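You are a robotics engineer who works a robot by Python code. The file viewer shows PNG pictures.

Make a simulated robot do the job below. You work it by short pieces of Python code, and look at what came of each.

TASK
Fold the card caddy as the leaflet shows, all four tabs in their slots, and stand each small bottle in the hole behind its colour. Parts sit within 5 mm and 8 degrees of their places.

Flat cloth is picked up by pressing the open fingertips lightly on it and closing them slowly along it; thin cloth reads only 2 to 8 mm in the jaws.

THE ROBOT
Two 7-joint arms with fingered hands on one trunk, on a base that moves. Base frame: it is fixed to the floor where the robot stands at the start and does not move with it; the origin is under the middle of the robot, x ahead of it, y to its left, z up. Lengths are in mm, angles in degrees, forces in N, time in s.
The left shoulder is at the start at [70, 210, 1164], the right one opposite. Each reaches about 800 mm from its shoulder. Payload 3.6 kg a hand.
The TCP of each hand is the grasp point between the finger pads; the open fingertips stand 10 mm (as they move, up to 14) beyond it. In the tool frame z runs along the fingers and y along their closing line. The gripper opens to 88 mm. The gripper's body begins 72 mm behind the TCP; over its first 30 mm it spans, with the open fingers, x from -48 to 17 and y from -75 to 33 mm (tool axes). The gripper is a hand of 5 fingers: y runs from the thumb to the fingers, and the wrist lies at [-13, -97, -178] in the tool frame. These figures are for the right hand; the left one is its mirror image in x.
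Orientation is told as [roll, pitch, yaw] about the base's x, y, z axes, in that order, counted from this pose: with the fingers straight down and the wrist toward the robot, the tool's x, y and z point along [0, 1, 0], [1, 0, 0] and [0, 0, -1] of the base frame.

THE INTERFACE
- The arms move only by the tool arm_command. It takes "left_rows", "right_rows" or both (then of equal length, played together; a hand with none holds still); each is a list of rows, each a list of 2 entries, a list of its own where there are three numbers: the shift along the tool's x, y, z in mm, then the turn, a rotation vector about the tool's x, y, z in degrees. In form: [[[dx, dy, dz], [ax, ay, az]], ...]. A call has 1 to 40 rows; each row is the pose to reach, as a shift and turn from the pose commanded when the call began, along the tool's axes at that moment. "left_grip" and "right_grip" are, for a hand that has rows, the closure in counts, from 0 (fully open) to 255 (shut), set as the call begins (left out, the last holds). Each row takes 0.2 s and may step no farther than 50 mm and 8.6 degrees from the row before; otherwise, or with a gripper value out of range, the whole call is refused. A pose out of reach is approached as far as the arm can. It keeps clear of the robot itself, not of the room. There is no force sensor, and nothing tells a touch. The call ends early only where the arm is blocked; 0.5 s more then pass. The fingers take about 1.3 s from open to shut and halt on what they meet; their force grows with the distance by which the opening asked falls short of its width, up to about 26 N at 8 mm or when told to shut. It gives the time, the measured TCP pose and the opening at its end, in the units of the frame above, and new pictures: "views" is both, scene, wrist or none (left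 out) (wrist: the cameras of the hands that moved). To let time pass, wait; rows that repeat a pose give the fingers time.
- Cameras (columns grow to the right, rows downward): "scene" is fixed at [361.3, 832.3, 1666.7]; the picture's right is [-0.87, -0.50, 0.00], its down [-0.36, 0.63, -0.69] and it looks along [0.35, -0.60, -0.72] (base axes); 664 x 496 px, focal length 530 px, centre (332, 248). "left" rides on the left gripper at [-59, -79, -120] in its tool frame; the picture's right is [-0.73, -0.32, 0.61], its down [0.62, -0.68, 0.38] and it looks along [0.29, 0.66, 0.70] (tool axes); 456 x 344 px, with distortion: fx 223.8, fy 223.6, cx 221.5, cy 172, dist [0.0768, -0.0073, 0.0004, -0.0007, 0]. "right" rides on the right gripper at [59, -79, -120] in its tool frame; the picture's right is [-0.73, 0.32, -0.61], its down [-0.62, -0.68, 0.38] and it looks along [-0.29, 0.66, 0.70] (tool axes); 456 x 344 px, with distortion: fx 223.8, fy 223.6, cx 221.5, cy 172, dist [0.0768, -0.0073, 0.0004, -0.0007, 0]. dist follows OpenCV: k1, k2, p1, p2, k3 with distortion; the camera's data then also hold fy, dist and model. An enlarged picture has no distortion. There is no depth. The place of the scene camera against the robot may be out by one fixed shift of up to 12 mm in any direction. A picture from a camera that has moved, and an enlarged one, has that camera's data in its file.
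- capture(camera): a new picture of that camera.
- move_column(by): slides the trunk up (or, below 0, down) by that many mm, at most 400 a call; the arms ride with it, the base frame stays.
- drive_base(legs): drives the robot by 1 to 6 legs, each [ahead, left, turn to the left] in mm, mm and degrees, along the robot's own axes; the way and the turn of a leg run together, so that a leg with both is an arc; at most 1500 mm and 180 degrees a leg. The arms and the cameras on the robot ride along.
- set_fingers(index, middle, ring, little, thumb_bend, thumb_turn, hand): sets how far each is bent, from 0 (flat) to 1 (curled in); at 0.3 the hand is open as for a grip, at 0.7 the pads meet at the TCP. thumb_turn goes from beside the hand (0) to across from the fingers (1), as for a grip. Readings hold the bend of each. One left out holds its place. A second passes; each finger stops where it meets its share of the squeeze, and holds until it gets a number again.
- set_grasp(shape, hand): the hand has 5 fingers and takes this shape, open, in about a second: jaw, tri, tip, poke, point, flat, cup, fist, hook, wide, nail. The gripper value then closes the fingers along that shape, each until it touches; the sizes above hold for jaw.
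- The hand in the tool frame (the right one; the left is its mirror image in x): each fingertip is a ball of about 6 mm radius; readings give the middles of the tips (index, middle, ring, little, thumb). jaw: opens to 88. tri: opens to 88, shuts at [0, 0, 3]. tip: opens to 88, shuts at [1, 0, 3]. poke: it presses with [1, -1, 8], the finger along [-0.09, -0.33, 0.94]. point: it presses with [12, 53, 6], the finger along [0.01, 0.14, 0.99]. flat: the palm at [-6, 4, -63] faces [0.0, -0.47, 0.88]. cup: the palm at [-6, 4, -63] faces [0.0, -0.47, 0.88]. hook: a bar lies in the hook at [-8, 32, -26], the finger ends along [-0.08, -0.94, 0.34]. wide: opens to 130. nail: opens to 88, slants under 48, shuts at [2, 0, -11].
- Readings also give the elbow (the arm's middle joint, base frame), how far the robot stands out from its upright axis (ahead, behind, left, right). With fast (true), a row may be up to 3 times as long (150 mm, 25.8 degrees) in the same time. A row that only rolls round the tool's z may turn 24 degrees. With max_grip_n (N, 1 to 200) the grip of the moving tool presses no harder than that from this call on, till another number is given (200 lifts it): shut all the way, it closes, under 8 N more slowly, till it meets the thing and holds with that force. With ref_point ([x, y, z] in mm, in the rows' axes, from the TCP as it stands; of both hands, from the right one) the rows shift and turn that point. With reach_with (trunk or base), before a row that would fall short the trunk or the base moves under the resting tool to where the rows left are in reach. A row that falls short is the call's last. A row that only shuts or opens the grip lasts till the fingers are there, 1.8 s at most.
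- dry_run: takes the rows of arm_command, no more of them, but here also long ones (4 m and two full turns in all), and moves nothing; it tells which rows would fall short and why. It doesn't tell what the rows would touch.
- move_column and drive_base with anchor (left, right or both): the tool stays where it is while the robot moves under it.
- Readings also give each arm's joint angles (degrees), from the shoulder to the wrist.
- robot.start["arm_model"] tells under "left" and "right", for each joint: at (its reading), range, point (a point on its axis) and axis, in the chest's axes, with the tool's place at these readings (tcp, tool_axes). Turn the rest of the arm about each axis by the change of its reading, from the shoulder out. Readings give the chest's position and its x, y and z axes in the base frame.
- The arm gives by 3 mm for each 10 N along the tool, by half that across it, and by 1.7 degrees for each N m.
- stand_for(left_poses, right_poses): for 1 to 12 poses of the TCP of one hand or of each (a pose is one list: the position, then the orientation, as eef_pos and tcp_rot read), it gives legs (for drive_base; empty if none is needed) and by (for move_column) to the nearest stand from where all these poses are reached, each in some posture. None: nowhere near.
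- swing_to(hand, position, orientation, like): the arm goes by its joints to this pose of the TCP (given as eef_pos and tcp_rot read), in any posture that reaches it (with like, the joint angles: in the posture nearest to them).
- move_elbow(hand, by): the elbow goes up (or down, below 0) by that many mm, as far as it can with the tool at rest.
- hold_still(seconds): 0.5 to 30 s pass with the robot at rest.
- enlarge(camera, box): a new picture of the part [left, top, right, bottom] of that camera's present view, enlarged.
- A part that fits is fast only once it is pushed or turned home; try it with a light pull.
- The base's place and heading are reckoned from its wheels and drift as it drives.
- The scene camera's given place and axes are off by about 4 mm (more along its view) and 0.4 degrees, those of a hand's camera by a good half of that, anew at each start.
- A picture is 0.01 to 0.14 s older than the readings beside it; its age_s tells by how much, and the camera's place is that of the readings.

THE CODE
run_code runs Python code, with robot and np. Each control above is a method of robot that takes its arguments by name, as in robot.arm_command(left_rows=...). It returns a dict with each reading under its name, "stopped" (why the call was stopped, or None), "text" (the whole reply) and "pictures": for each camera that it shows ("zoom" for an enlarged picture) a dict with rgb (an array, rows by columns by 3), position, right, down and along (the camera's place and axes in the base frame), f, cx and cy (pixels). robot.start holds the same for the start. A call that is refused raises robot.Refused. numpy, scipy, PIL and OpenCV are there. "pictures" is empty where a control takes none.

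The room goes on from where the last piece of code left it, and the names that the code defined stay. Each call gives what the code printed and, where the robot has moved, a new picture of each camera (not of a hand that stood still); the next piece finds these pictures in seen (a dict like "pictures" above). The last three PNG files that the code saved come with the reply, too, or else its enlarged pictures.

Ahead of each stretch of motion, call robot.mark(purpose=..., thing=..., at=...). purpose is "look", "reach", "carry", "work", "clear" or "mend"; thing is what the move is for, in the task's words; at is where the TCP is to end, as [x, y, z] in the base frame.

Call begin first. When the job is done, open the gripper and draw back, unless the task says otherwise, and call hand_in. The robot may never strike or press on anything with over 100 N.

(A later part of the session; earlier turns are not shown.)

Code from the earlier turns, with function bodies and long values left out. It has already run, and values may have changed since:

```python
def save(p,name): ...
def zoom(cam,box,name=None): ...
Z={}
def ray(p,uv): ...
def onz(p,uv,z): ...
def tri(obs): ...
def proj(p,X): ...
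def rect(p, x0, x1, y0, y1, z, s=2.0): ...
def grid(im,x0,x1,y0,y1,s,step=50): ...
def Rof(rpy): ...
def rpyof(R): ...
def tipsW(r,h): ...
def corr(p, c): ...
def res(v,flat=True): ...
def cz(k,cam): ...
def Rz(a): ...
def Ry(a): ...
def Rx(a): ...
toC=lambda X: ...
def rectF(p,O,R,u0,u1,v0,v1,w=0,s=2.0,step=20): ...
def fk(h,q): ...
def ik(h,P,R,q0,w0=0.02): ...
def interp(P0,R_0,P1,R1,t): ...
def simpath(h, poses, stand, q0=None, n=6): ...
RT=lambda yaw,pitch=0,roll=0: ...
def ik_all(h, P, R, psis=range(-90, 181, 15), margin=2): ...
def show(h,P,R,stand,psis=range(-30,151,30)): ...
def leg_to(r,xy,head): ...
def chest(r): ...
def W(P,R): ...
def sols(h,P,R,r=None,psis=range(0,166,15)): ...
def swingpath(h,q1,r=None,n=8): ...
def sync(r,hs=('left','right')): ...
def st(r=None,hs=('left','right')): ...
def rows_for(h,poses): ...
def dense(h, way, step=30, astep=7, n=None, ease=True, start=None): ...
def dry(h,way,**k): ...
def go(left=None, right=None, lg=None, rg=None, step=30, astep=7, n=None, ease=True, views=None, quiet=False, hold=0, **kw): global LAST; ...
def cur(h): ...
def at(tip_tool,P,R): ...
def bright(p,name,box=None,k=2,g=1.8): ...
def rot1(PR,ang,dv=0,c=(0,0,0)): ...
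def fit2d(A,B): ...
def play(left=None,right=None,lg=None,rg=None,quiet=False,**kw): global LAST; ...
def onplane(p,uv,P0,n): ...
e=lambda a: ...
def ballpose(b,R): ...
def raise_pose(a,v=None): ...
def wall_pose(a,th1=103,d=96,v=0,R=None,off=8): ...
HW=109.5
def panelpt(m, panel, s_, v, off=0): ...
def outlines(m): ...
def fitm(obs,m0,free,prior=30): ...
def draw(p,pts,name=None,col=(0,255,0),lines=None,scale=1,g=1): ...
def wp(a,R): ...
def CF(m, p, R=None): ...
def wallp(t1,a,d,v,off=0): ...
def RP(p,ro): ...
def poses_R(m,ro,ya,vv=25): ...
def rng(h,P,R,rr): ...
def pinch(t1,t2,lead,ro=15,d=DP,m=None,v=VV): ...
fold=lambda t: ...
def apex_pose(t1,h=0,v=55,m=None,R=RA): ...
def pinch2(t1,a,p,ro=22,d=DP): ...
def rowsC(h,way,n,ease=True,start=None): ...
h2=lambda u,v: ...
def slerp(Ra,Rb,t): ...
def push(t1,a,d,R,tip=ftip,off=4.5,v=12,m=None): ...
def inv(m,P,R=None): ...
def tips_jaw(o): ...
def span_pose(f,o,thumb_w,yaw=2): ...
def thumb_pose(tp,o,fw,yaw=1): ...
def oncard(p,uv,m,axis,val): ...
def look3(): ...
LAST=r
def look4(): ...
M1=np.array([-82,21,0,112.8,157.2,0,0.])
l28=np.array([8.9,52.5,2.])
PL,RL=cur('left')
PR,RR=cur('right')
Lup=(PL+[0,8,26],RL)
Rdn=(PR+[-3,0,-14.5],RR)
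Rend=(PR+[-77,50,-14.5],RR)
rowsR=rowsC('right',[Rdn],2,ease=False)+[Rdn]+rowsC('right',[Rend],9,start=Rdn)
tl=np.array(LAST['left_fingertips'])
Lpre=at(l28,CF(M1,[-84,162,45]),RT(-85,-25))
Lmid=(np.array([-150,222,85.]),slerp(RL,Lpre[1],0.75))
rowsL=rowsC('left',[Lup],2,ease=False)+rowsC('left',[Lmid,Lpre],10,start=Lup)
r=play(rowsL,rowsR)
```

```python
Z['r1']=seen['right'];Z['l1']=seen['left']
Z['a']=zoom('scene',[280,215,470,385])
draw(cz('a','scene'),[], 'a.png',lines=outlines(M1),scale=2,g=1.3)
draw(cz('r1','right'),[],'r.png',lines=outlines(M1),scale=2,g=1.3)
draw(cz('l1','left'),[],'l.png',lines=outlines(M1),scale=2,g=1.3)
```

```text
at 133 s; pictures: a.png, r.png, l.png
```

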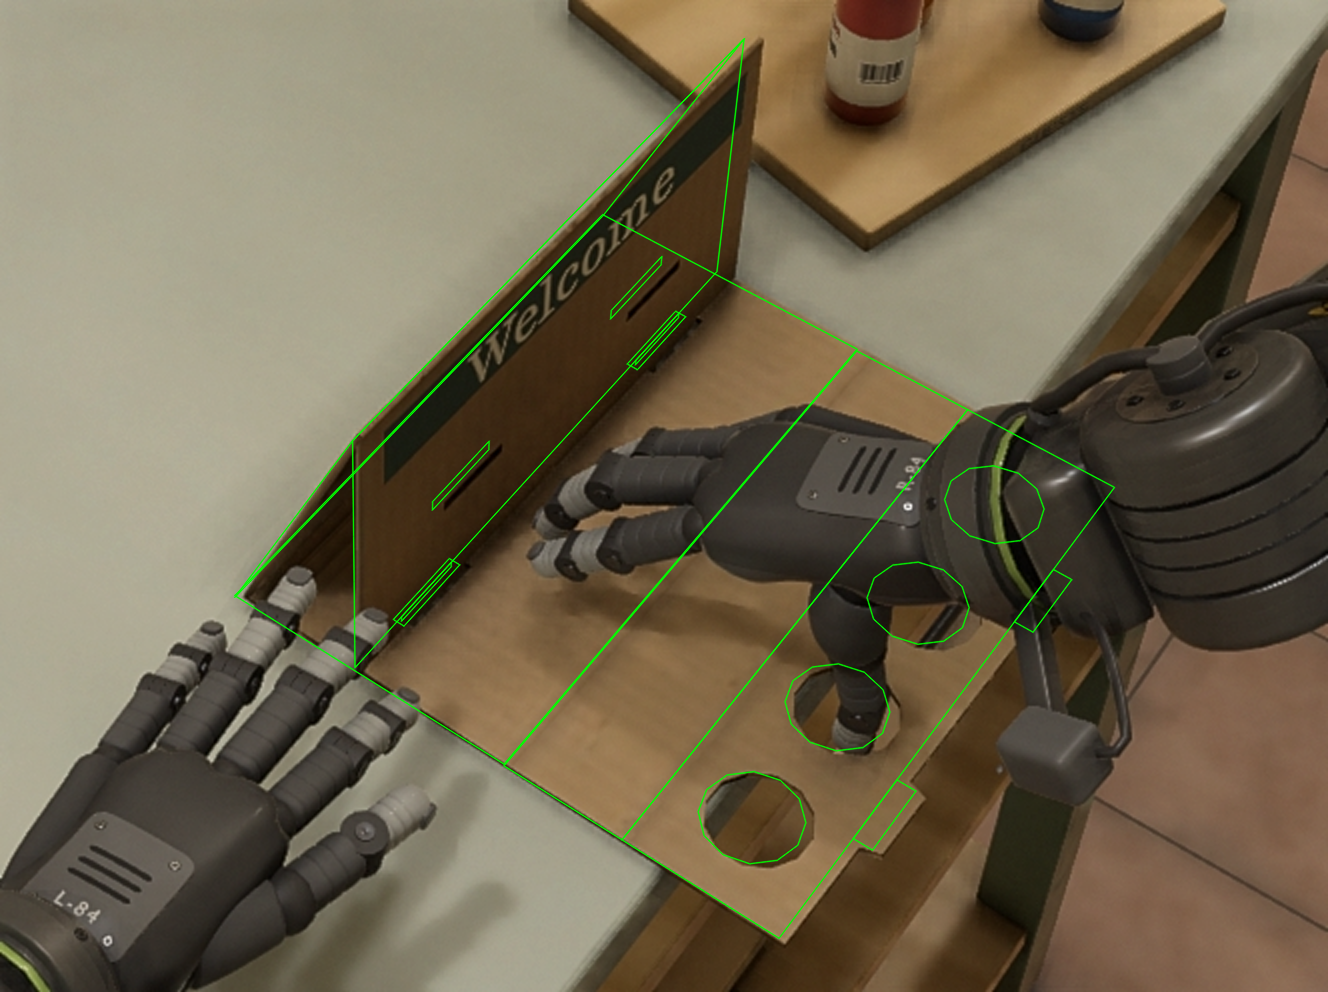

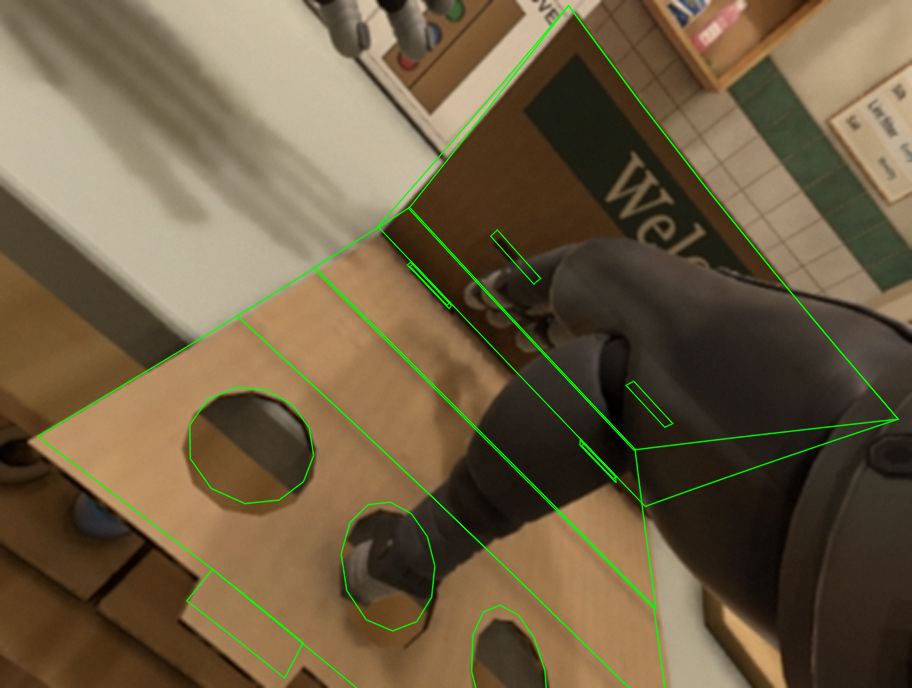

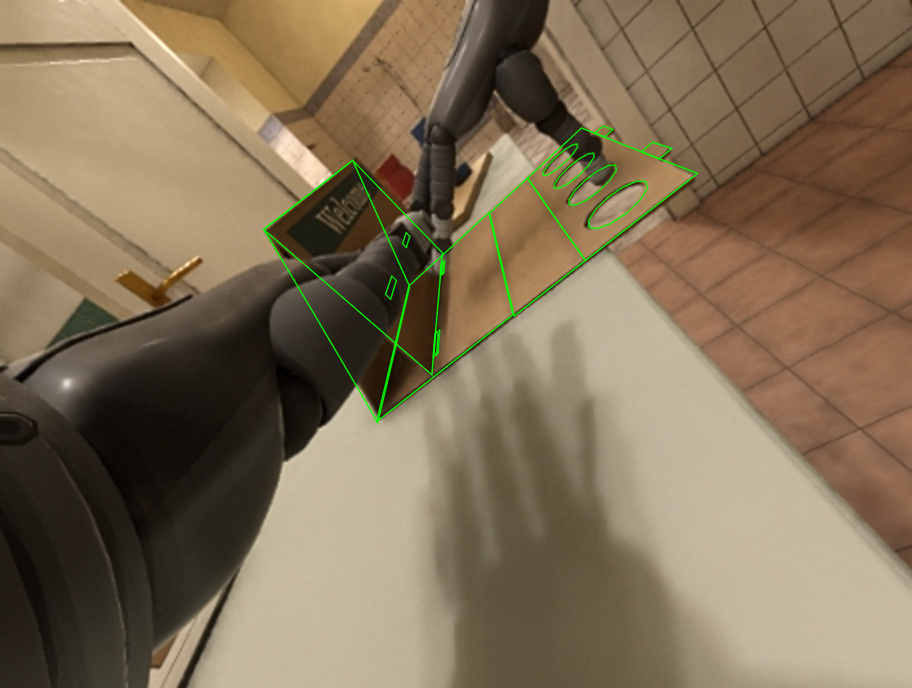

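```python
ps=cz('a','scene');pr=cz('r1','right');pl=cz('l1','left')
obs=[(ps,h2(785,942),'shelf',58,HW),(ps,h2(924,797),'shelf',65,38.5),(ps,h2(880,855),'shelf',65,65.5),(ps,h2(762,39),'back',130.5,-HW),(ps,h2(360,439),'back',130.5,HW),
 (pr,h2(29,440),'shelf',58,HW),(pr,h2(179,620),'shelf',65,65.5),(pr,h2(302,668),'shelf',58,38.5),(pr,h2(570,7),'back',130.5,HW),
 (pl,h2(696,175),'shelf',58,HW),(pl,h2(379,419),'base',0,HW)]
M=fitm(obs,M1,[0,1,2])
Mr=fitm(obs[5:9],M1,[0,1,2])
Ms=fitm(obs[:5],M1,[0,1,2])
robot.mark(purpose='reach',thing='base strip of the card caddy, to hold it down',at=W(*at(l28,CF(M,[-80,95,7]),RT(-88,-25)))[0].round().tolist())
r=robot.set_fingers(hand='left',index=0.28,middle=0.28,ring=0.27,little=0.42,thumb_bend=0.45,thumb_turn=0.0);LAST=r
st(r,['left']);print(r['left_fingertips'])
```

```text
fit [-85.6  17.6  -0.7 112.8 157.2   0.    0. ] max px 4.3
fit [-85.6  17.9  -0.5 112.8 157.2   0.    0. ] max px 4.2
fit [-85.8  17.9  -0.9 112.8 157.2   0.    0. ] max px 1.2
left tcp [-175.7  231.    23.5] err [ 3.4  0.6 -0.1] rot err [ 0.1  0.  -0.2] open 92.4 q [ 19  36 -37  79 106 -60 -90] elb [-444.  479.  230.]
   tips [[-177.2, 183.8, 43.4], [-162.1, 181.8, 43.2], [-146.8, 174.8, 57.4], [-132.0, 203.0, 51.4], [-259.1, 245.4, 76.7]] [0.28, 0.27, 0.14, 0.38, 0.37, 0.14]
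[[-5.5, 51.0, 1.7], [9.4, 53.8, 3.2], [24.1, 67.3, -6.1], [41.2, 40.4, -12.0], [-81.9, 3.1, -57.2]]
at 134 s; pictures: scene, left
```

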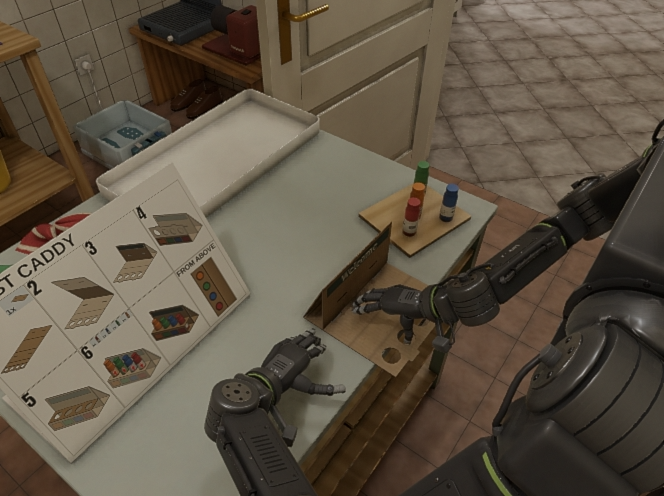

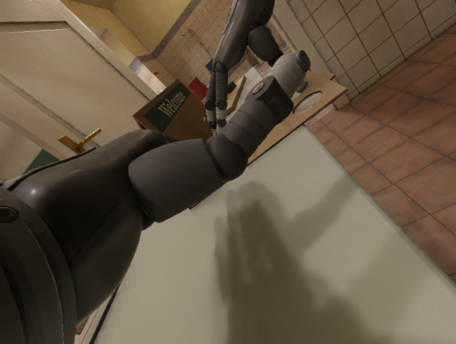

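```python
r=robot.capture(camera='scene');print({k:v for k,v in r.items() if k not in('pictures','text')})
Z['a']=zoom('scene',[255,300,365,410]);p=cz('a','scene')
draw(p,list(tipsW(LAST,'left')),'a.png',scale=1.5,g=1.4)
r=robot.dry_run(left_rows=[[[0,0,0],[0,0,0]]]);print(r['text'])
```

```text
{'stopped': None, 'taken': ''}
every row is in reach
left fingertips at the last pose, as now bent (base frame): [[629.0, 387.0, 868.0], [643.0, 384.0, 868.0], [658.0, 375.0, 882.0], [676.0, 401.0, 876.0], [554.0, 458.0, 900.0]]
at 134 s; pictures: scene, a.png
```

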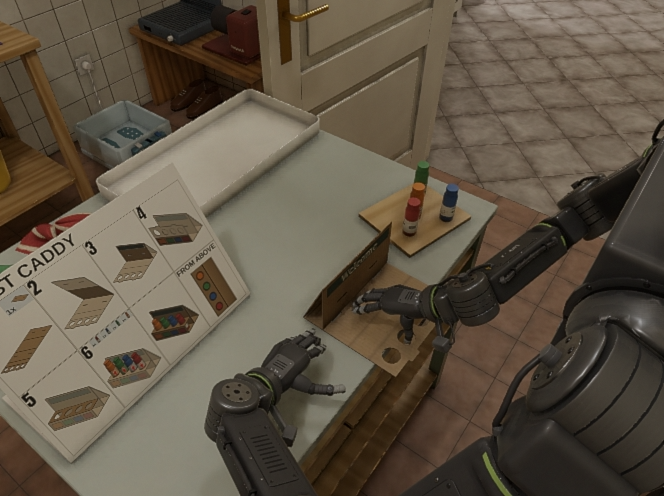

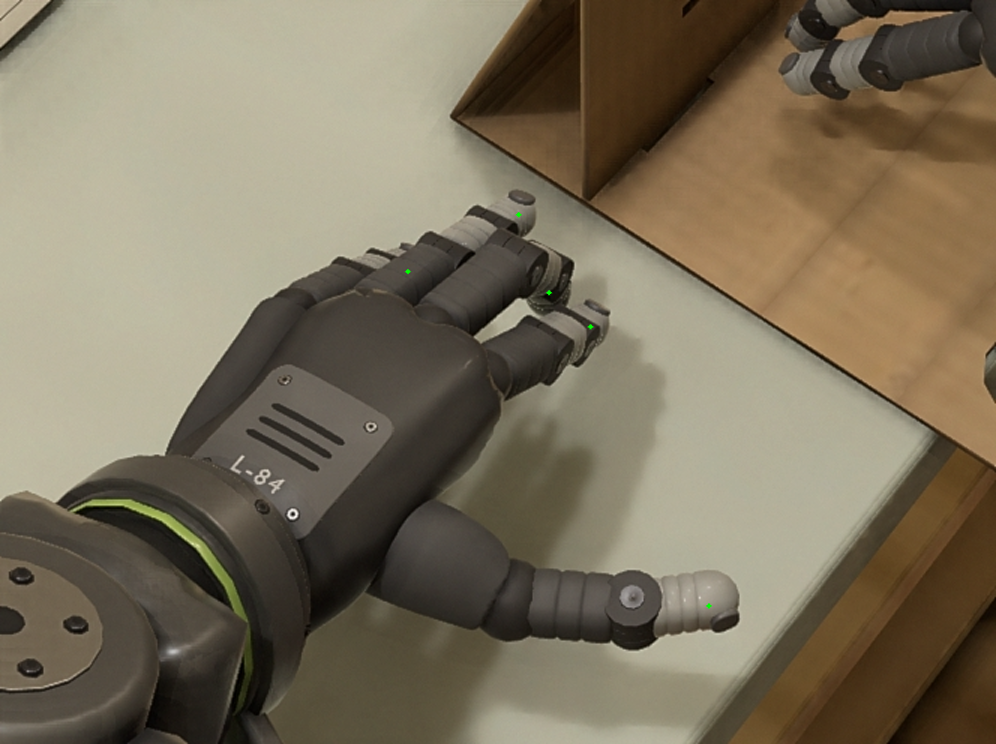

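```python
r=robot.set_fingers(hand='left',ring=0.27,thumb_bend=0.62,thumb_turn=0.0);LAST=r
st(r,['left']);print(r['left_fingertips'])
Z['a']=zoom('scene',[255,300,365,410]);p=cz('a','scene')
draw(p,list(tipsW(LAST,'left')),'a.png',scale=1.5,g=1.4)
# right pinch poses
for pit in (-45,-50,-55,-60,-65):
    print(pit,[ (ro,rng('right',*CF(M,[-205,55,0],RP(pit,ro)),LAST)) for ro in (0,15,25)], np.round(CF(M,[-205,55,0])+RP(pit,15)@np.array([-13,-97,-178])))
print({k:v for k,v in LAST.items() if 'stand' in k or 'out' in k})
```

```text
left tcp [-175.7  231.    23.5] err [ 3.4  0.6 -0.1] rot err [ 0.1  0.  -0.2] open 89.5 q [ 19  36 -37  79 106 -60 -90] elb [-444.  479.  230.]
   tips [[-177.2, 184.6, 42.9], [-162.8, 181.9, 42.1], [-148.8, 185.9, 46.5], [-133.5, 204.7, 49.3], [-257.0, 242.4, 77.3]] [0.29, 0.28, 0.27, 0.42, 0.4, 0.12]
[[-5.4, 50.0, 1.8], [8.7, 53.2, 4.2], [23.0, 52.5, -1.0], [39.8, 37.9, -10.9], [-80.1, 6.2, -56.4]]
-45 [(0, '0-0(1)'), (15, '0-30(3)'), (25, '0-45(4)')] [-478.   17.   50.]
-50 [(0, '0-0(1)'), (15, '0-30(3)'), (25, '0-45(4)')] [-481.   17.   33.]
-55 [(0, '0-0(1)'), (15, '0-15(2)'), (25, '0-45(4)')] [-484.   17.   16.]
-60 [(0, '--'), (15, '0-15(2)'), (25, '0-30(3)')] [-484.   17.   -1.]
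-65 [(0, '--'), (15, '0-15(2)'), (25, '0-30(3)')] [-484.   17.  -18.]
{'stands out': [496.0, 267.0, 453.0, 417.0]}
at 135 s; pictures: scene, a.png
```

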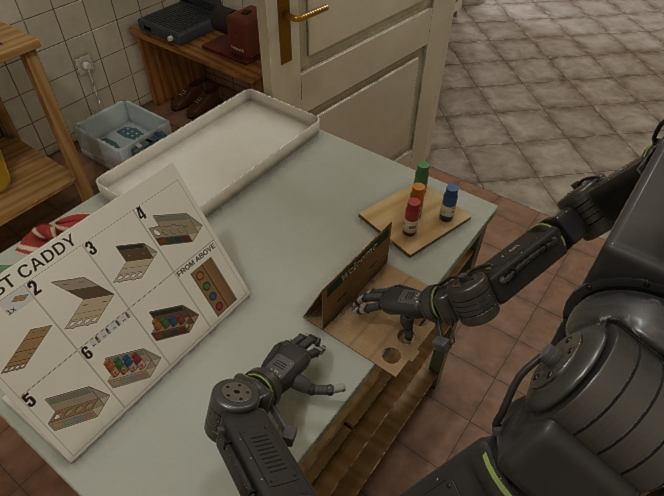

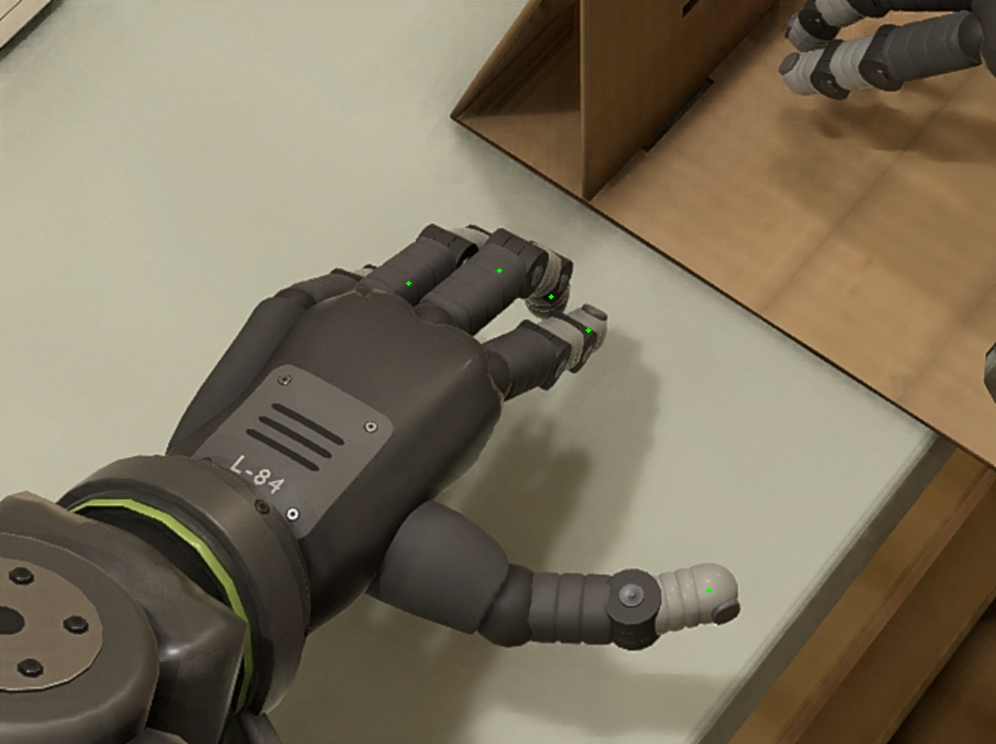

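```python
def show(h,P,R,rr=None):
    return [(psi,np.round(q).astype(int).tolist()) for psi,q,E in sols(h,P,R,rr,psis=range(0,120,15)) if q[5]<20][:7]
print([ (j['range']) for j in robot.start['arm_model']['right']['joints']] if 'joints' in robot.start['arm_model']['right'] else robot.start['arm_model']['right'])
def mm(m,t3,t4): m=m.copy();m[5]=t3;m[6]=t4;return m
def pinchpose(m,t3,t4,pit,ro,d=52,v=55):
    return panelpt(mm(m,t3,t4),'shelf',d,v),Rz(m[2])@RP(pit,ro)
for t3,t4,pit in [(0,0,-50),(25,10,-25),(30,40,0),(35,85,0),(35,85,15)]:
    for ro in (15,25,35):
        P,R=pinchpose(M,t3,t4,pit,ro)
        print(t3,t4,pit,ro,np.round(P),show('right',P,R)[::2])
```

```text
{'at': [100.5, 45.85, -87.41, 109.96, -113.18, 80.95, -114.46], 'range': [[-66.0, 170.0], [-23.0, 147.0], [-147.0, 147.0], [2.0, 144.0], [-164.0, 164.0], [-81.0, 81.0], [-172.0, 172.0]], 'point': [[66.9, -142.7, 0.3], [66.9, -210.7, 0.3], [129.9, -276.7, 12.1], [297.2, -410.5, 44.8], [362.0, -339.5, 61.5], [445.3, -161.4, 85.8], [478.6, -161.4, 42.0]], 'axis': [[0.0, -1.0, -0.0003], [0.1848, 0.0003, -0.9828], [0.6846, -0.7175, 0.1285], [-0.2165, -0.0318, 0.9758], [0.4205, 0.8989, 0.1226], [-0.7248, 0.4142, -0.5506], [0.6051, 0.0004, -0.7961]], 'slides': [False, False, False, False, False, False, False], 'tcp': [542.9, -148.7, -91.6], 'tool_axes': [[-0.0002, 1.0, 0.0004], [1.0, 0.0002, 0.0042], [0.0042, 0.0004, -1.0]]}
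0 0 -50 15 [-293.   75.   -1.] [(0, [-14, 23, -58, 91, -108, -52, 130]), (30, [8, 28, -89, 91, -86, -74, 127])]
0 0 -50 25 [-293.   75.   -1.] [(0, [-19, 21, -47, 90, -128, -40, 151]), (30, [1, 31, -78, 90, -100, -60, 140])]
0 0 -50 35 [-293.   75.   -1.] [(30, [-7, 30, -63, 88, -121, -48, 161]), (60, [17, 34, -97, 88, -96, -68, 153])]
25 10 -25 15 [-279.   75.   48.] [(0, [-20, 21, -43, 119, -48, -42, 71]), (30, [3, 34, -71, 119, -48, -62, 94])]
25 10 -25 25 [-279.   75.   48.] [(0, [-26, 19, -34, 118, -37, -26, 66]), (30, [-5, 36, -60, 118, -50, -45, 99]), (60, [27, 41, -97, 118, -48, -65, 120])]
25 10 -25 35 [-279.   75.   48.] [(0, [-29, 15, -25, 115, 1, -13, 33]), (15, [-22, 26, -36, 115, -38, -17, 81]), (45, [0, 41, -66, 115, -57, -38, 119]), (75, [34, 43, -106, 115, -55, -59, 138])]
30 40 0 15 [-253.   75.   71.] [(0, [-12, 7, -31, 124, -8, -72, 36]), (30, [6, 27, -51, 124, -4, -74, 64]), (60, [34, 37, -82, 124, 2, -75, 92]), (90, [65, 33, -116, 124, 7, -72, 120])]
30 40 0 25 [-253.   75.   71.] [(0, [-15, 7, -24, 124, 3, -63, 34]), (30, [0, 29, -44, 124, 2, -62, 64]), (60, [27, 42, -76, 124, 1, -62, 95]), (90, [61, 39, -114, 124, -1, -62, 125])]
30 40 0 35 [-253.   75.   71.] [(0, [-18, 6, -18, 122, 16, -56, 28]), (30, [-6, 29, -38, 122, 10, -50, 61]), (60, [20, 45, -69, 122, 0, -48, 96]), (90, [56, 45, -111, 122, -10, -50, 132])]
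35 85 0 15 [-207.   74.   70.] [(0, [-5, 3, -26, 117, -5, -72, 31]), (30, [10, 23, -47, 117, 1, -72, 59]), (60, [34, 35, -76, 117, 7, -70, 86]), (90, [65, 34, -110, 117, 12, -66, 114])]
35 85 0 25 [-207.   74.   70.] [(0, [-8, 3, -21, 117, 6, -65, 29]), (30, [5, 25, -41, 117, 8, -62, 58]), (60, [29, 39, -71, 117, 8, -58, 88]), (90, [61, 39, -108, 117, 5, -55, 119])]
35 85 0 35 [-207.   74.   70.] [(0, [-11, 3, -15, 115, 19, -59, 25]), (30, [0, 25, -35, 115, 16, -51, 55]), (60, [23, 41, -65, 115, 8, -45, 89]), (90, [56, 43, -105, 115, -3, -44, 127])]
35 85 15 15 [-207.   74.   70.] [(60, [38, 33, -71, 111, 29, -74, 79]), (90, [67, 34, -105, 111, 36, -60, 102])]
35 85 15 25 [-207.   74.   70.] [(30, [11, 22, -38, 112, 23, -75, 56]), (60, [33, 37, -67, 112, 30, -64, 80]), (90, [64, 39, -103, 112, 32, -50, 106])]
35 85 15 35 [-207.   74.   70.] [(0, [-3, 1, -14, 112, 21, -77, 31]), (30, [7, 23, -34, 112, 29, -66, 55]), (60, [28, 39, -62, 112, 32, -53, 80]), (90, [60, 43, -102, 112, 27, -40, 111])]
at 135 s; pictures: none, as the robot has not moved
```

```python
RO=25
Rp=Rz(M[2])@RP(-50,RO)
PR,RR=cur('right')
w1=(PR+[0,0,16],RR)
w2=(CF(M,[-190,50,48]),slerp(RR,Rp,0.45))
w3=(CF(M,[-226,55,26]),slerp(RR,Rp,0.9))
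w4=(CF(M,[-224,55,2]),Rp)
rowsR=rowsC('right',[w1],1,ease=False)+rowsC('right',[w2,w3,w4],10,start=w1)
lt=np.array([8.7,53.2,4.2])
RLh=Rz(M[2])@RT(-88,-25)
Lh=at(lt,CF(M,[-82,95,7+9]),RLh)
rowsL=rowsC('left',[at(lt,CF(M,[-83,125,32]),RLh),Lh],11)
for i,(P,R) in enumerate(rowsR):
    o=max(40,88-68*max(0,(i+1)*0.2))
    f,t=tips_jaw(o)
    print(i,'thumb',np.round(inv(M,P+R@t)),'mid',np.round(inv(M,P+R@f)),'ring',np.round(inv(M,P+R@(f+[-14,0,-3]))),'cam',np.round(inv(M,P+R@np.array([59,-79,-120]))))
print(np.round([inv(M,Lh[0]+Lh[1]@np.array(t)) for t in LAST['left_fingertips']]))
print('left cam',np.round(inv(M,Lh[0]+Lh[1]@np.array([-59,-79,-120]))))
r=robot.dry_run(left_rows=rows_for('left',[W(*x) for x in rowsL]),right_rows=rows_for('right',[W(*x) for x in rowsR]));print(r['text'])
path=[pinchpose(M,*a,RO) for a in [(0,0,-50),(12,3,-42),(25,10,-25),(30,25,-10),(32,45,2),(35,70,10),(40,92,15)]]
rows2=rowsC('right',path,24,start=w4)
r=robot.dry_run(right_rows=rows_for('right',[W(*x) for x in rowsR+rows2]));print(r['text'])
```

```text
0 thumb [-185.   35.   20.] mid [-101.   40.   39.] ring [-99.  26.  42.] cam [-258.   83.  131.]
1 thumb [-185.   38.   21.] mid [-115.   40.   40.] ring [-113.   26.   42.] cam [-270.   81.  130.]
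2 thumb [-187.   41.   24.] mid [-130.   41.   42.] ring [-129.   27.   44.] cam [-284.   78.  128.]
3 thumb [-194.   44.   27.] mid [-145.   43.   46.] ring [-143.   29.   47.] cam [-301.   75.  125.]
4 thumb [-205.   47.   29.] mid [-157.   45.   52.] ring [-155.   31.   52.] cam [-319.   72.  121.]
5 thumb [-214.   49.   26.] mid [-168.   47.   52.] ring [-167.   32.   52.] cam [-335.   69.  110.]
6 thumb [-223.   51.   19.] mid [-179.   48.   48.] ring [-177.   34.   47.] cam [-349.   65.   95.]
7 thumb [-231.   54.   12.] mid [-189.   49.   43.] ring [-187.   35.   43.] cam [-363.   63.   79.]
8 thumb [-238.   56.    6.] mid [-198.   50.   40.] ring [-196.   36.   38.] cam [-374.   61.   65.]
9 thumb [-239.   57.   -7.] mid [-201.   50.   28.] ring [-198.   36.   26.] cam [-377.   59.   46.]
10 thumb [-237.   57.  -21.] mid [-200.   50.   16.] ring [-197.   36.   14.] cam [-377.   58.   27.]
[[ -96.   98.   17.]
 [ -82.   95.   16.]
 [ -68.   98.   20.]
 [ -52.  116.   23.]
 [-173.  160.   51.]]
left cam [-156.  265.   73.]
every row is in reach
left fingertips at the last pose, as now bent (base frame): [[621.0, 322.0, 840.0], [635.0, 317.0, 840.0], [649.0, 317.0, 845.0], [668.0, 334.0, 847.0], [553.0, 392.0, 874.0]]
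right fingertips at the last pose, as now bent (base frame): [[524.0, 295.0, 876.0], [533.0, 280.0, 874.0], [530.0, 265.0, 869.0], [515.0, 252.0, 860.0], [458.0, 300.0, 786.0]]
every row is in reach
right fingertips at the last pose, as now bent (base frame): [[663.0, 277.0, 880.0], [664.0, 263.0, 870.0], [657.0, 249.0, 868.0], [642.0, 235.0, 877.0], [555.0, 288.0, 902.0]]
at 135 s; pictures: scene
```

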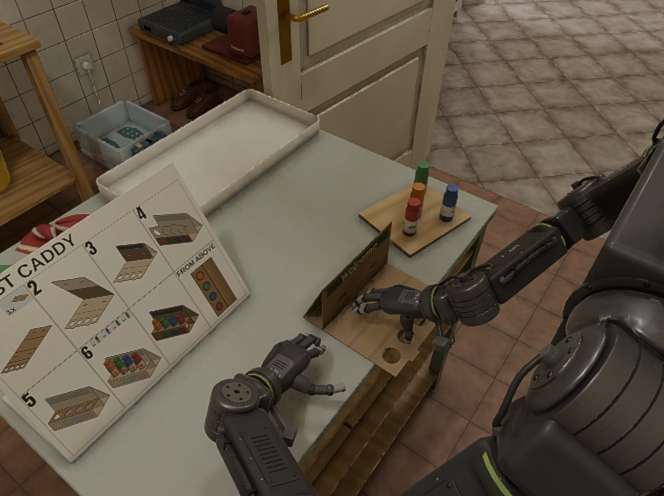

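```python
RLh=Rz(M[2])@RT(-84,-25)
Lh=at(lt,CF(M,[-82,96,7+8]),RLh)
rowsL=rowsC('left',[at(lt,CF(M,[-83,125,30]),RLh),Lh],11)
robot.mark(purpose='reach',thing='end of the shelf panel (right hand); base strip (left hand)',at=W(*w4)[0].round().tolist())
r=play(rowsL,rowsR,rg=139)
Z['r1']=robot.capture(camera='right')['pictures']['right'];Z['l1']=robot.capture(camera='left')['pictures']['left']
Z['a']=zoom('scene',[280,235,470,405])
draw(cz('a','scene'),list(tipsW(r,'left'))+list(tipsW(r,'right')), 'a.png',lines=outlines(M),scale=2,g=1.3)
draw(cz('r1','right'),list(tipsW(r,'right')),'r.png',lines=outlines(M),scale=2,g=1.3)
draw(cz('l1','left'),list(tipsW(r,'left')),'l.png',lines=outlines(M),scale=2,g=1.3)
print(np.round([inv(M,toC(t)) for t in tipsW(r,'left')],1));print(np.round([inv(M,toC(t)) for t in tipsW(r,'right')],1))
```

```text
t 138.3
left tcp [-178.8  163.2   -2.9] err [ 0.9 -0.4  1.8] rot err [0. 0. 0.] open 89.4 q [ 20  28 -42  75 101 -54 -88] elb [-436.  440.  215.]
   tips [[-179.9, 116.8, 16.6], [-165.5, 114.2, 15.8], [-151.5, 118.4, 20.2], [-136.4, 137.3, 23.0], [-260.2, 173.9, 50.8]] [0.29, 0.28, 0.27, 0.42, 0.4, 0.12]
right tcp [-308.6   74.4    1.4] err [ 0.3 -1.   0.4] rot err [0.2 0.3 0.1] open 39.8 q [  5  33 -86  92 -95 -66 138] elb [-531. -246.  197.]
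   tips [[-290.4, 79.8, 21.0], [-286.0, 67.3, 16.6], [-283.3, 53.6, 15.4], [-286.5, 36.7, 19.7], [-324.0, 75.3, -19.1]] [0.52, 0.52, 0.52, 0.52, 0.52, 1.0]
[[ -95.6   98.1   17.6]
 [ -81.1   95.6   16.8]
 [ -67.2  100.    21.2]
 [ -52.3  119.    24. ]
 [-176.6  154.2   51.8]]
[[-205.6   59.7   22. ]
 [-201.    47.2   17.6]
 [-198.2   33.5   16.4]
 [-201.2   16.6   20.7]
 [-239.2   54.7  -18.1]]
at 138 s; pictures: scene, right, left, a.png, r.png, l.png
```

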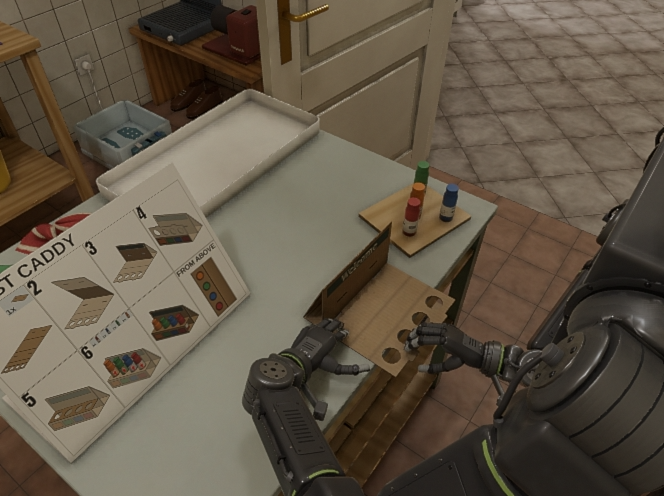

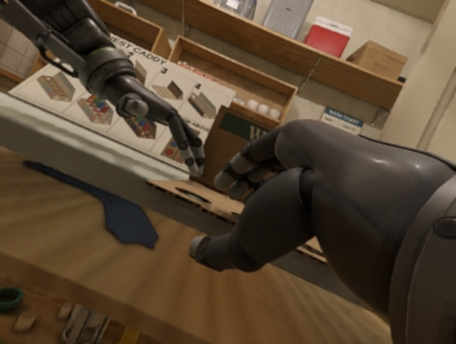

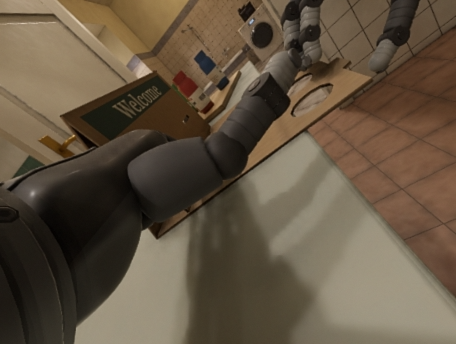

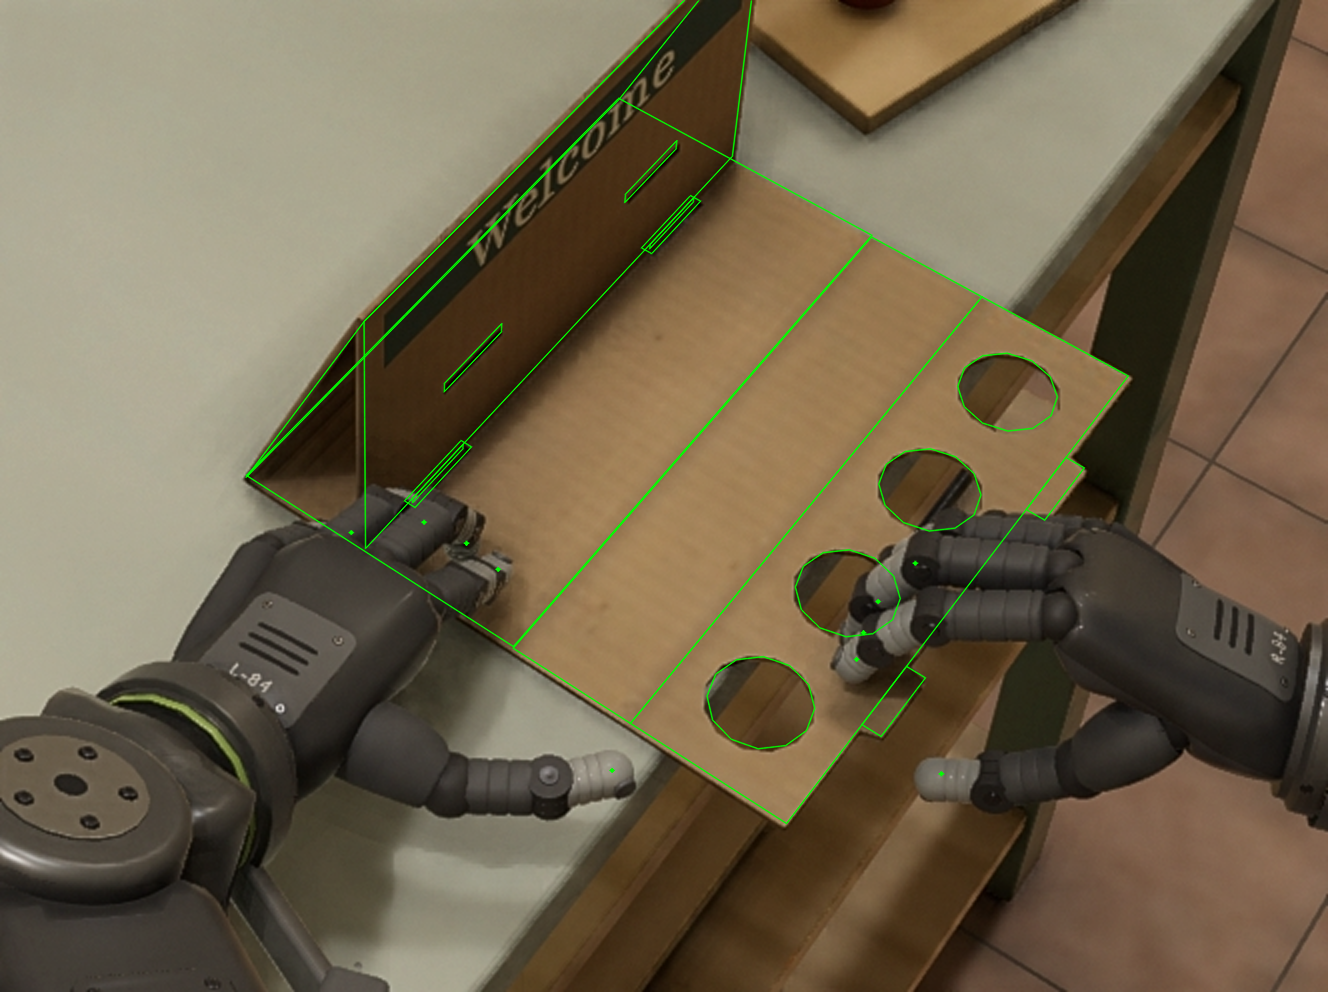

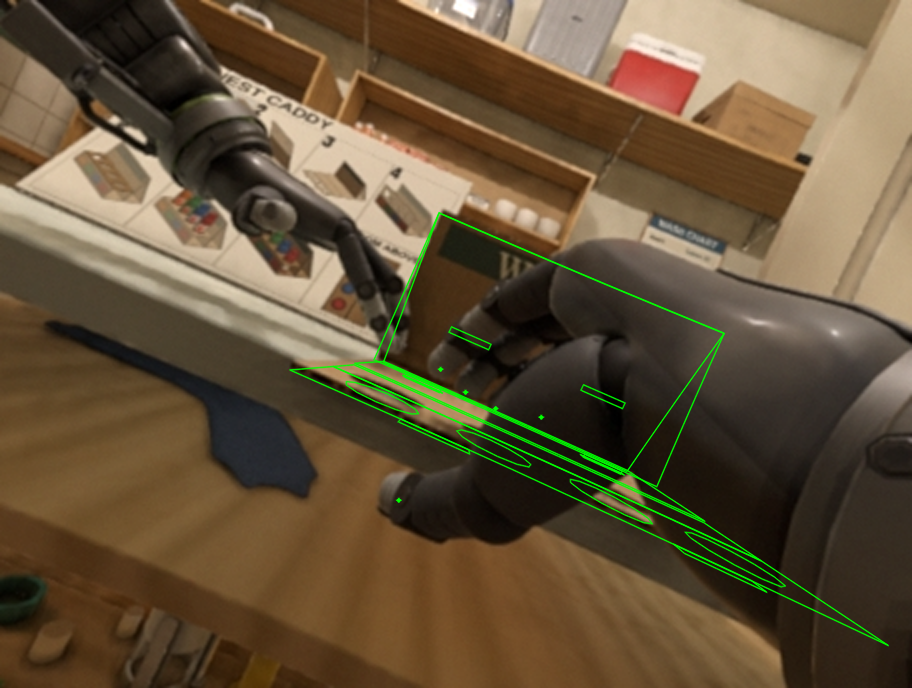

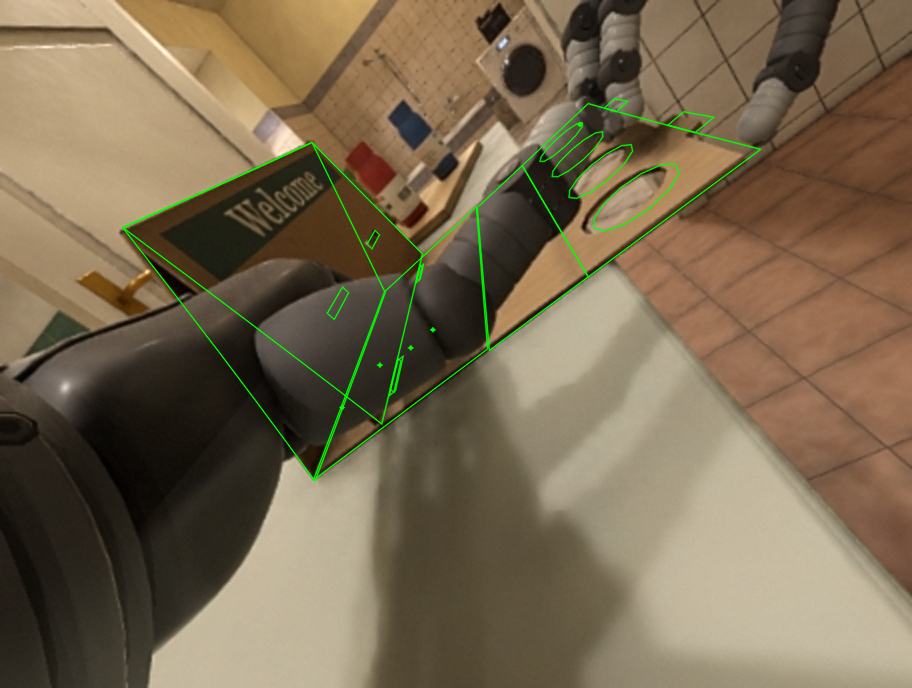

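```python
PL,RL=cur('left')
Lpress=(PL+[0,0,-17.5],RL)
g0=(CF(M,[-207,55,2.5]),Rp)
robot.mark(purpose='reach',thing='end of the shelf panel (right hand); base strip (left hand)',at=W(*g0)[0].round().tolist())
r=go(left=[Lpress],right=[g0],n=4)
r=play(right=[g0],rg=255,max_grip_n=20);st(r,['left'])
def look(m,box=[280,235,470,405],r=None,cams=('scene','right','left'),g=1.3):
    r=r or LAST
    T=list(tipsW(r,'left'))+list(tipsW(r,'right'))
    if 'scene' in cams:
        Z['a']=zoom('scene',box);draw(cz('a','scene'),T,'a.png',lines=outlines(m),scale=2,g=g)
    if 'right' in cams:
        Z['r1']=robot.capture(camera='right')['pictures']['right'];draw(cz('r1','right'),T,'r.png',lines=outlines(m),scale=2,g=g)
    if 'left' in cams:
        Z['l1']=robot.capture(camera='left')['pictures']['left'];draw(cz('l1','left'),T,'l.png',lines=outlines(m),scale=2,g=g)
    for h in ('left','right'): print(h,np.round([inv(m,toC(t)) for t in tipsW(r,h)],1).tolist())
look(M)
```

```text
t 139.7 rows 4
left tcp [-179.6  163.6  -18.8] err [0.  0.  3.4] rot err [-0.6 -0.1  0.1] open 89.8 q [ 20  26 -41  71 102 -54 -93] elb [-434.  431.  210.]
   tips [[-180.2, 113.8, 3.9], [-166.0, 114.0, 3.2], [-152.3, 119.1, 4.8], [-137.2, 138.0, 7.4], [-261.1, 174.8, 34.7]] [0.27, 0.26, 0.27, 0.42, 0.4, 0.12]
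right tcp [-291.8   73.8    1.6] err [ 0.1 -1.4  0.1] rot err [0.1 0.3 0.1] open 39.8 q [  7  32 -85  92 -94 -65 139] elb [-522. -245.  199.]
   tips [[-273.6, 79.3, 21.2], [-269.2, 66.7, 16.8], [-266.6, 53.0, 15.6], [-269.8, 36.1, 20.0], [-307.3, 74.7, -18.9]] [0.52, 0.52, 0.52, 0.52, 0.52, 1.0]
t 141.6
right tcp [-291.    73.7    3.3] err [ 0.9 -1.5  1.8] rot err [-0.  -0.1 -0.1] open 8.8 q [  7  32 -85  92 -95 -65 139] elb [-522. -245.  197.]
   tips [[-287.2, 79.2, 7.6], [-278.1, 66.5, 8.4], [-279.6, 52.1, 0.3], [-282.1, 36.6, 5.3], [-295.8, 74.3, -3.5]] [0.71, 0.65, 0.7, 0.7, 0.65, 1.0]
left tcp [-179.4  163.7  -15.7] err [0.2 0.2 6.5] rot err [-1.  -0.3  0.2] open 89.5 q [ 20  26 -41  71 103 -55 -93] elb [-434.  431.  210.]
   tips [[-181.3, 116.4, 6.2], [-165.7, 116.1, 5.0], [-152.2, 119.4, 8.3], [-137.1, 138.4, 10.8], [-261.2, 175.1, 37.5]] [0.28, 0.27, 0.27, 0.42, 0.4, 0.12]
left [[-96.9, 97.6, 7.2], [-81.3, 97.5, 6.0], [-67.8, 101.0, 9.3], [-53.0, 120.1, 11.8], [-177.5, 155.3, 38.5]]
right [[-202.3, 59.1, 8.6], [-193.1, 46.5, 9.4], [-194.5, 32.1, 1.3], [-196.7, 16.6, 6.3], [-210.9, 54.1, -2.5]]
at 142 s; pictures: scene, right, left, a.png, r.png, l.png
```

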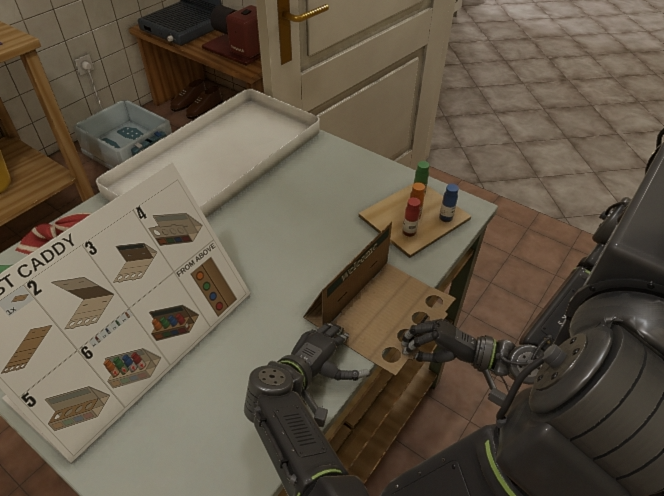

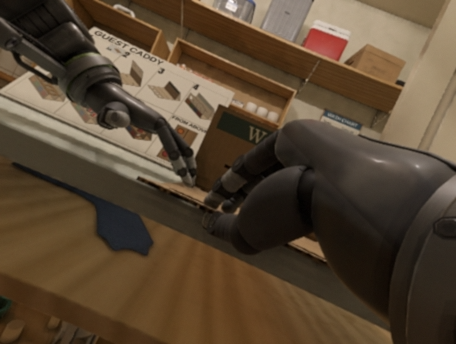

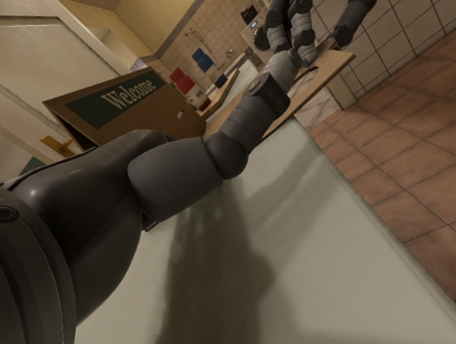

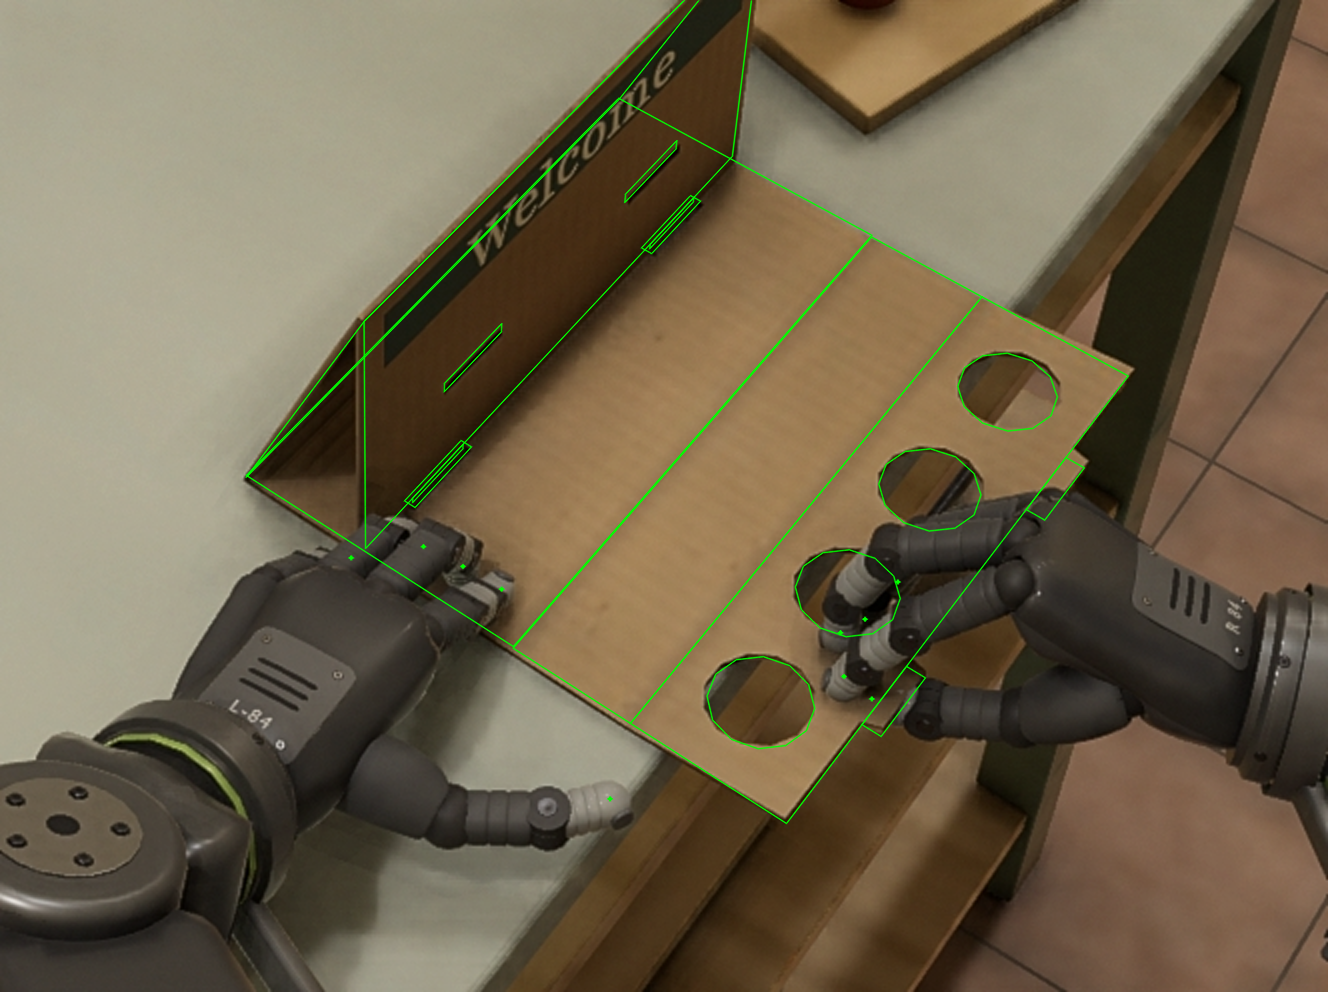

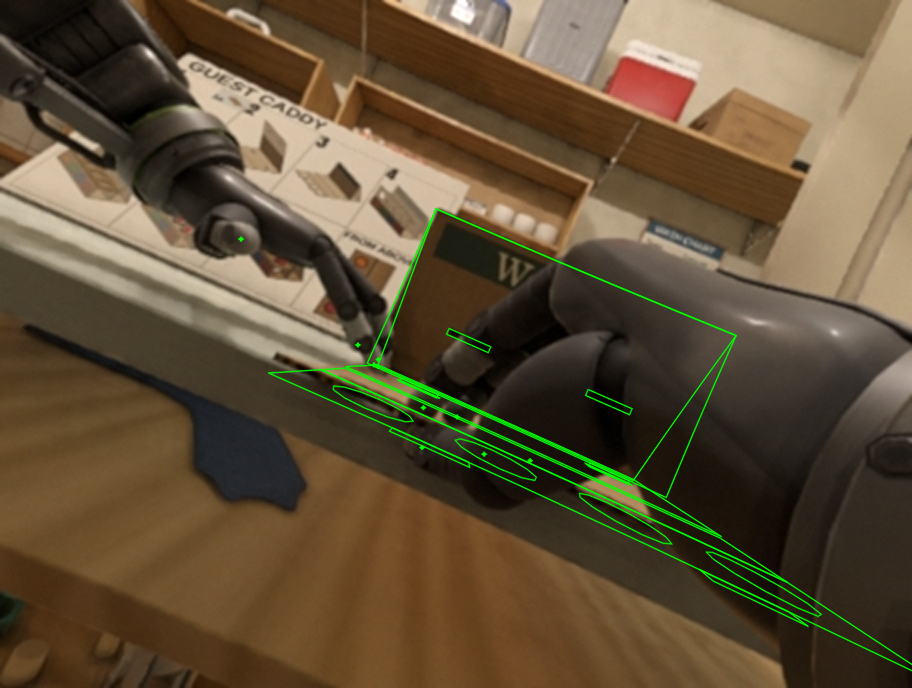

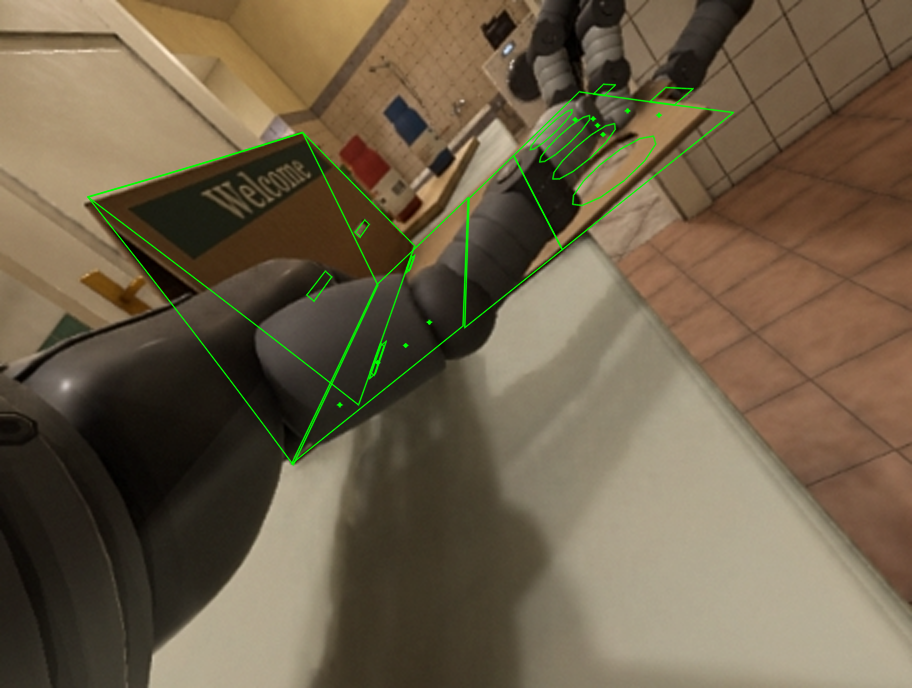

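```python
def pp(t3,t4,pit,d=48.3,v=54.5,ro=25,m=None):
    m=M if m is None else m
    R=Rz(m[2])@RP(pit,ro)
    return at([0,0,3],panelpt(mm(m,t3,t4),'shelf',d,v+1.3),R)
print(pp(0,5,-50)[0],cur('right')[0])
path=[pp(*a) for a in [(10,5,-44),(20,5,-38),(30,5,-29),(40,6,-19),(50,7,-9),(59,9,2),(55,20,8),(48,32,12)]]
rows=rowsC('right',path,16)
r=robot.dry_run(right_rows=rows_for('right',[W(*x) for x in rows]));print(r['text'][:200])
robot.mark(purpose='work',thing='front panel of the card caddy: raise it',at=W(*path[-1])[0].round().tolist())
r=play(right=rows,max_grip_n=24);st(r,['left'])
look(mm(M,48,32))
```

```text
[-291.08   74.69    4.96] [-291.88   75.16    1.5 ]
every row is in reach
right fingertips at the last pose, as now bent (base frame): [[569.0, 290.0, 904.0], [573.0, 276.0, 897.0], [563.0, 264.0, 896.0], [566.0, 248.0, 899.0], [557.0, 286.0, 907.0]]
t 145.6
right tcp [-233.1   73.8   85.8] err [ 0.5 -0.2  2.8] rot err [-0.  -0.3  0.2] open 5.4 q [ 35  41 -73 121  24 -64  88] elb [-403. -285.  271.]
   tips [[-231.8, 79.2, 85.6], [-227.7, 65.6, 79.6], [-233.3, 52.7, 75.9], [-229.9, 36.3, 79.8], [-240.3, 73.0, 85.4]] [0.71, 0.71, 0.71, 0.71, 0.66, 1.0]
left tcp [-180.7  163.8  -18.4] err [-1.   0.2  3.8] rot err [-1.  -0.1 -0.2] open 90.6 q [ 20  26 -41  71 103 -54 -93] elb [-436.  433.  209.]
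   tips [[-179.9, 115.0, 6.3], [-167.8, 114.7, 3.2], [-153.6, 119.3, 5.5], [-138.4, 138.2, 8.0], [-262.1, 175.7, 35.0]] [0.27, 0.27, 0.27, 0.42, 0.4, 0.12]
left [[-95.5, 96.2, 7.3], [-83.5, 96.0, 4.2], [-69.3, 100.8, 6.5], [-54.3, 119.9, 9.0], [-178.5, 155.9, 36.0]]
right [[-147.0, 59.8, 86.6], [-142.7, 46.2, 80.6], [-148.2, 33.3, 76.9], [-144.5, 16.9, 80.8], [-155.4, 53.5, 86.4]]
at 146 s; pictures: scene, right, a.png, r.png, l.png
```

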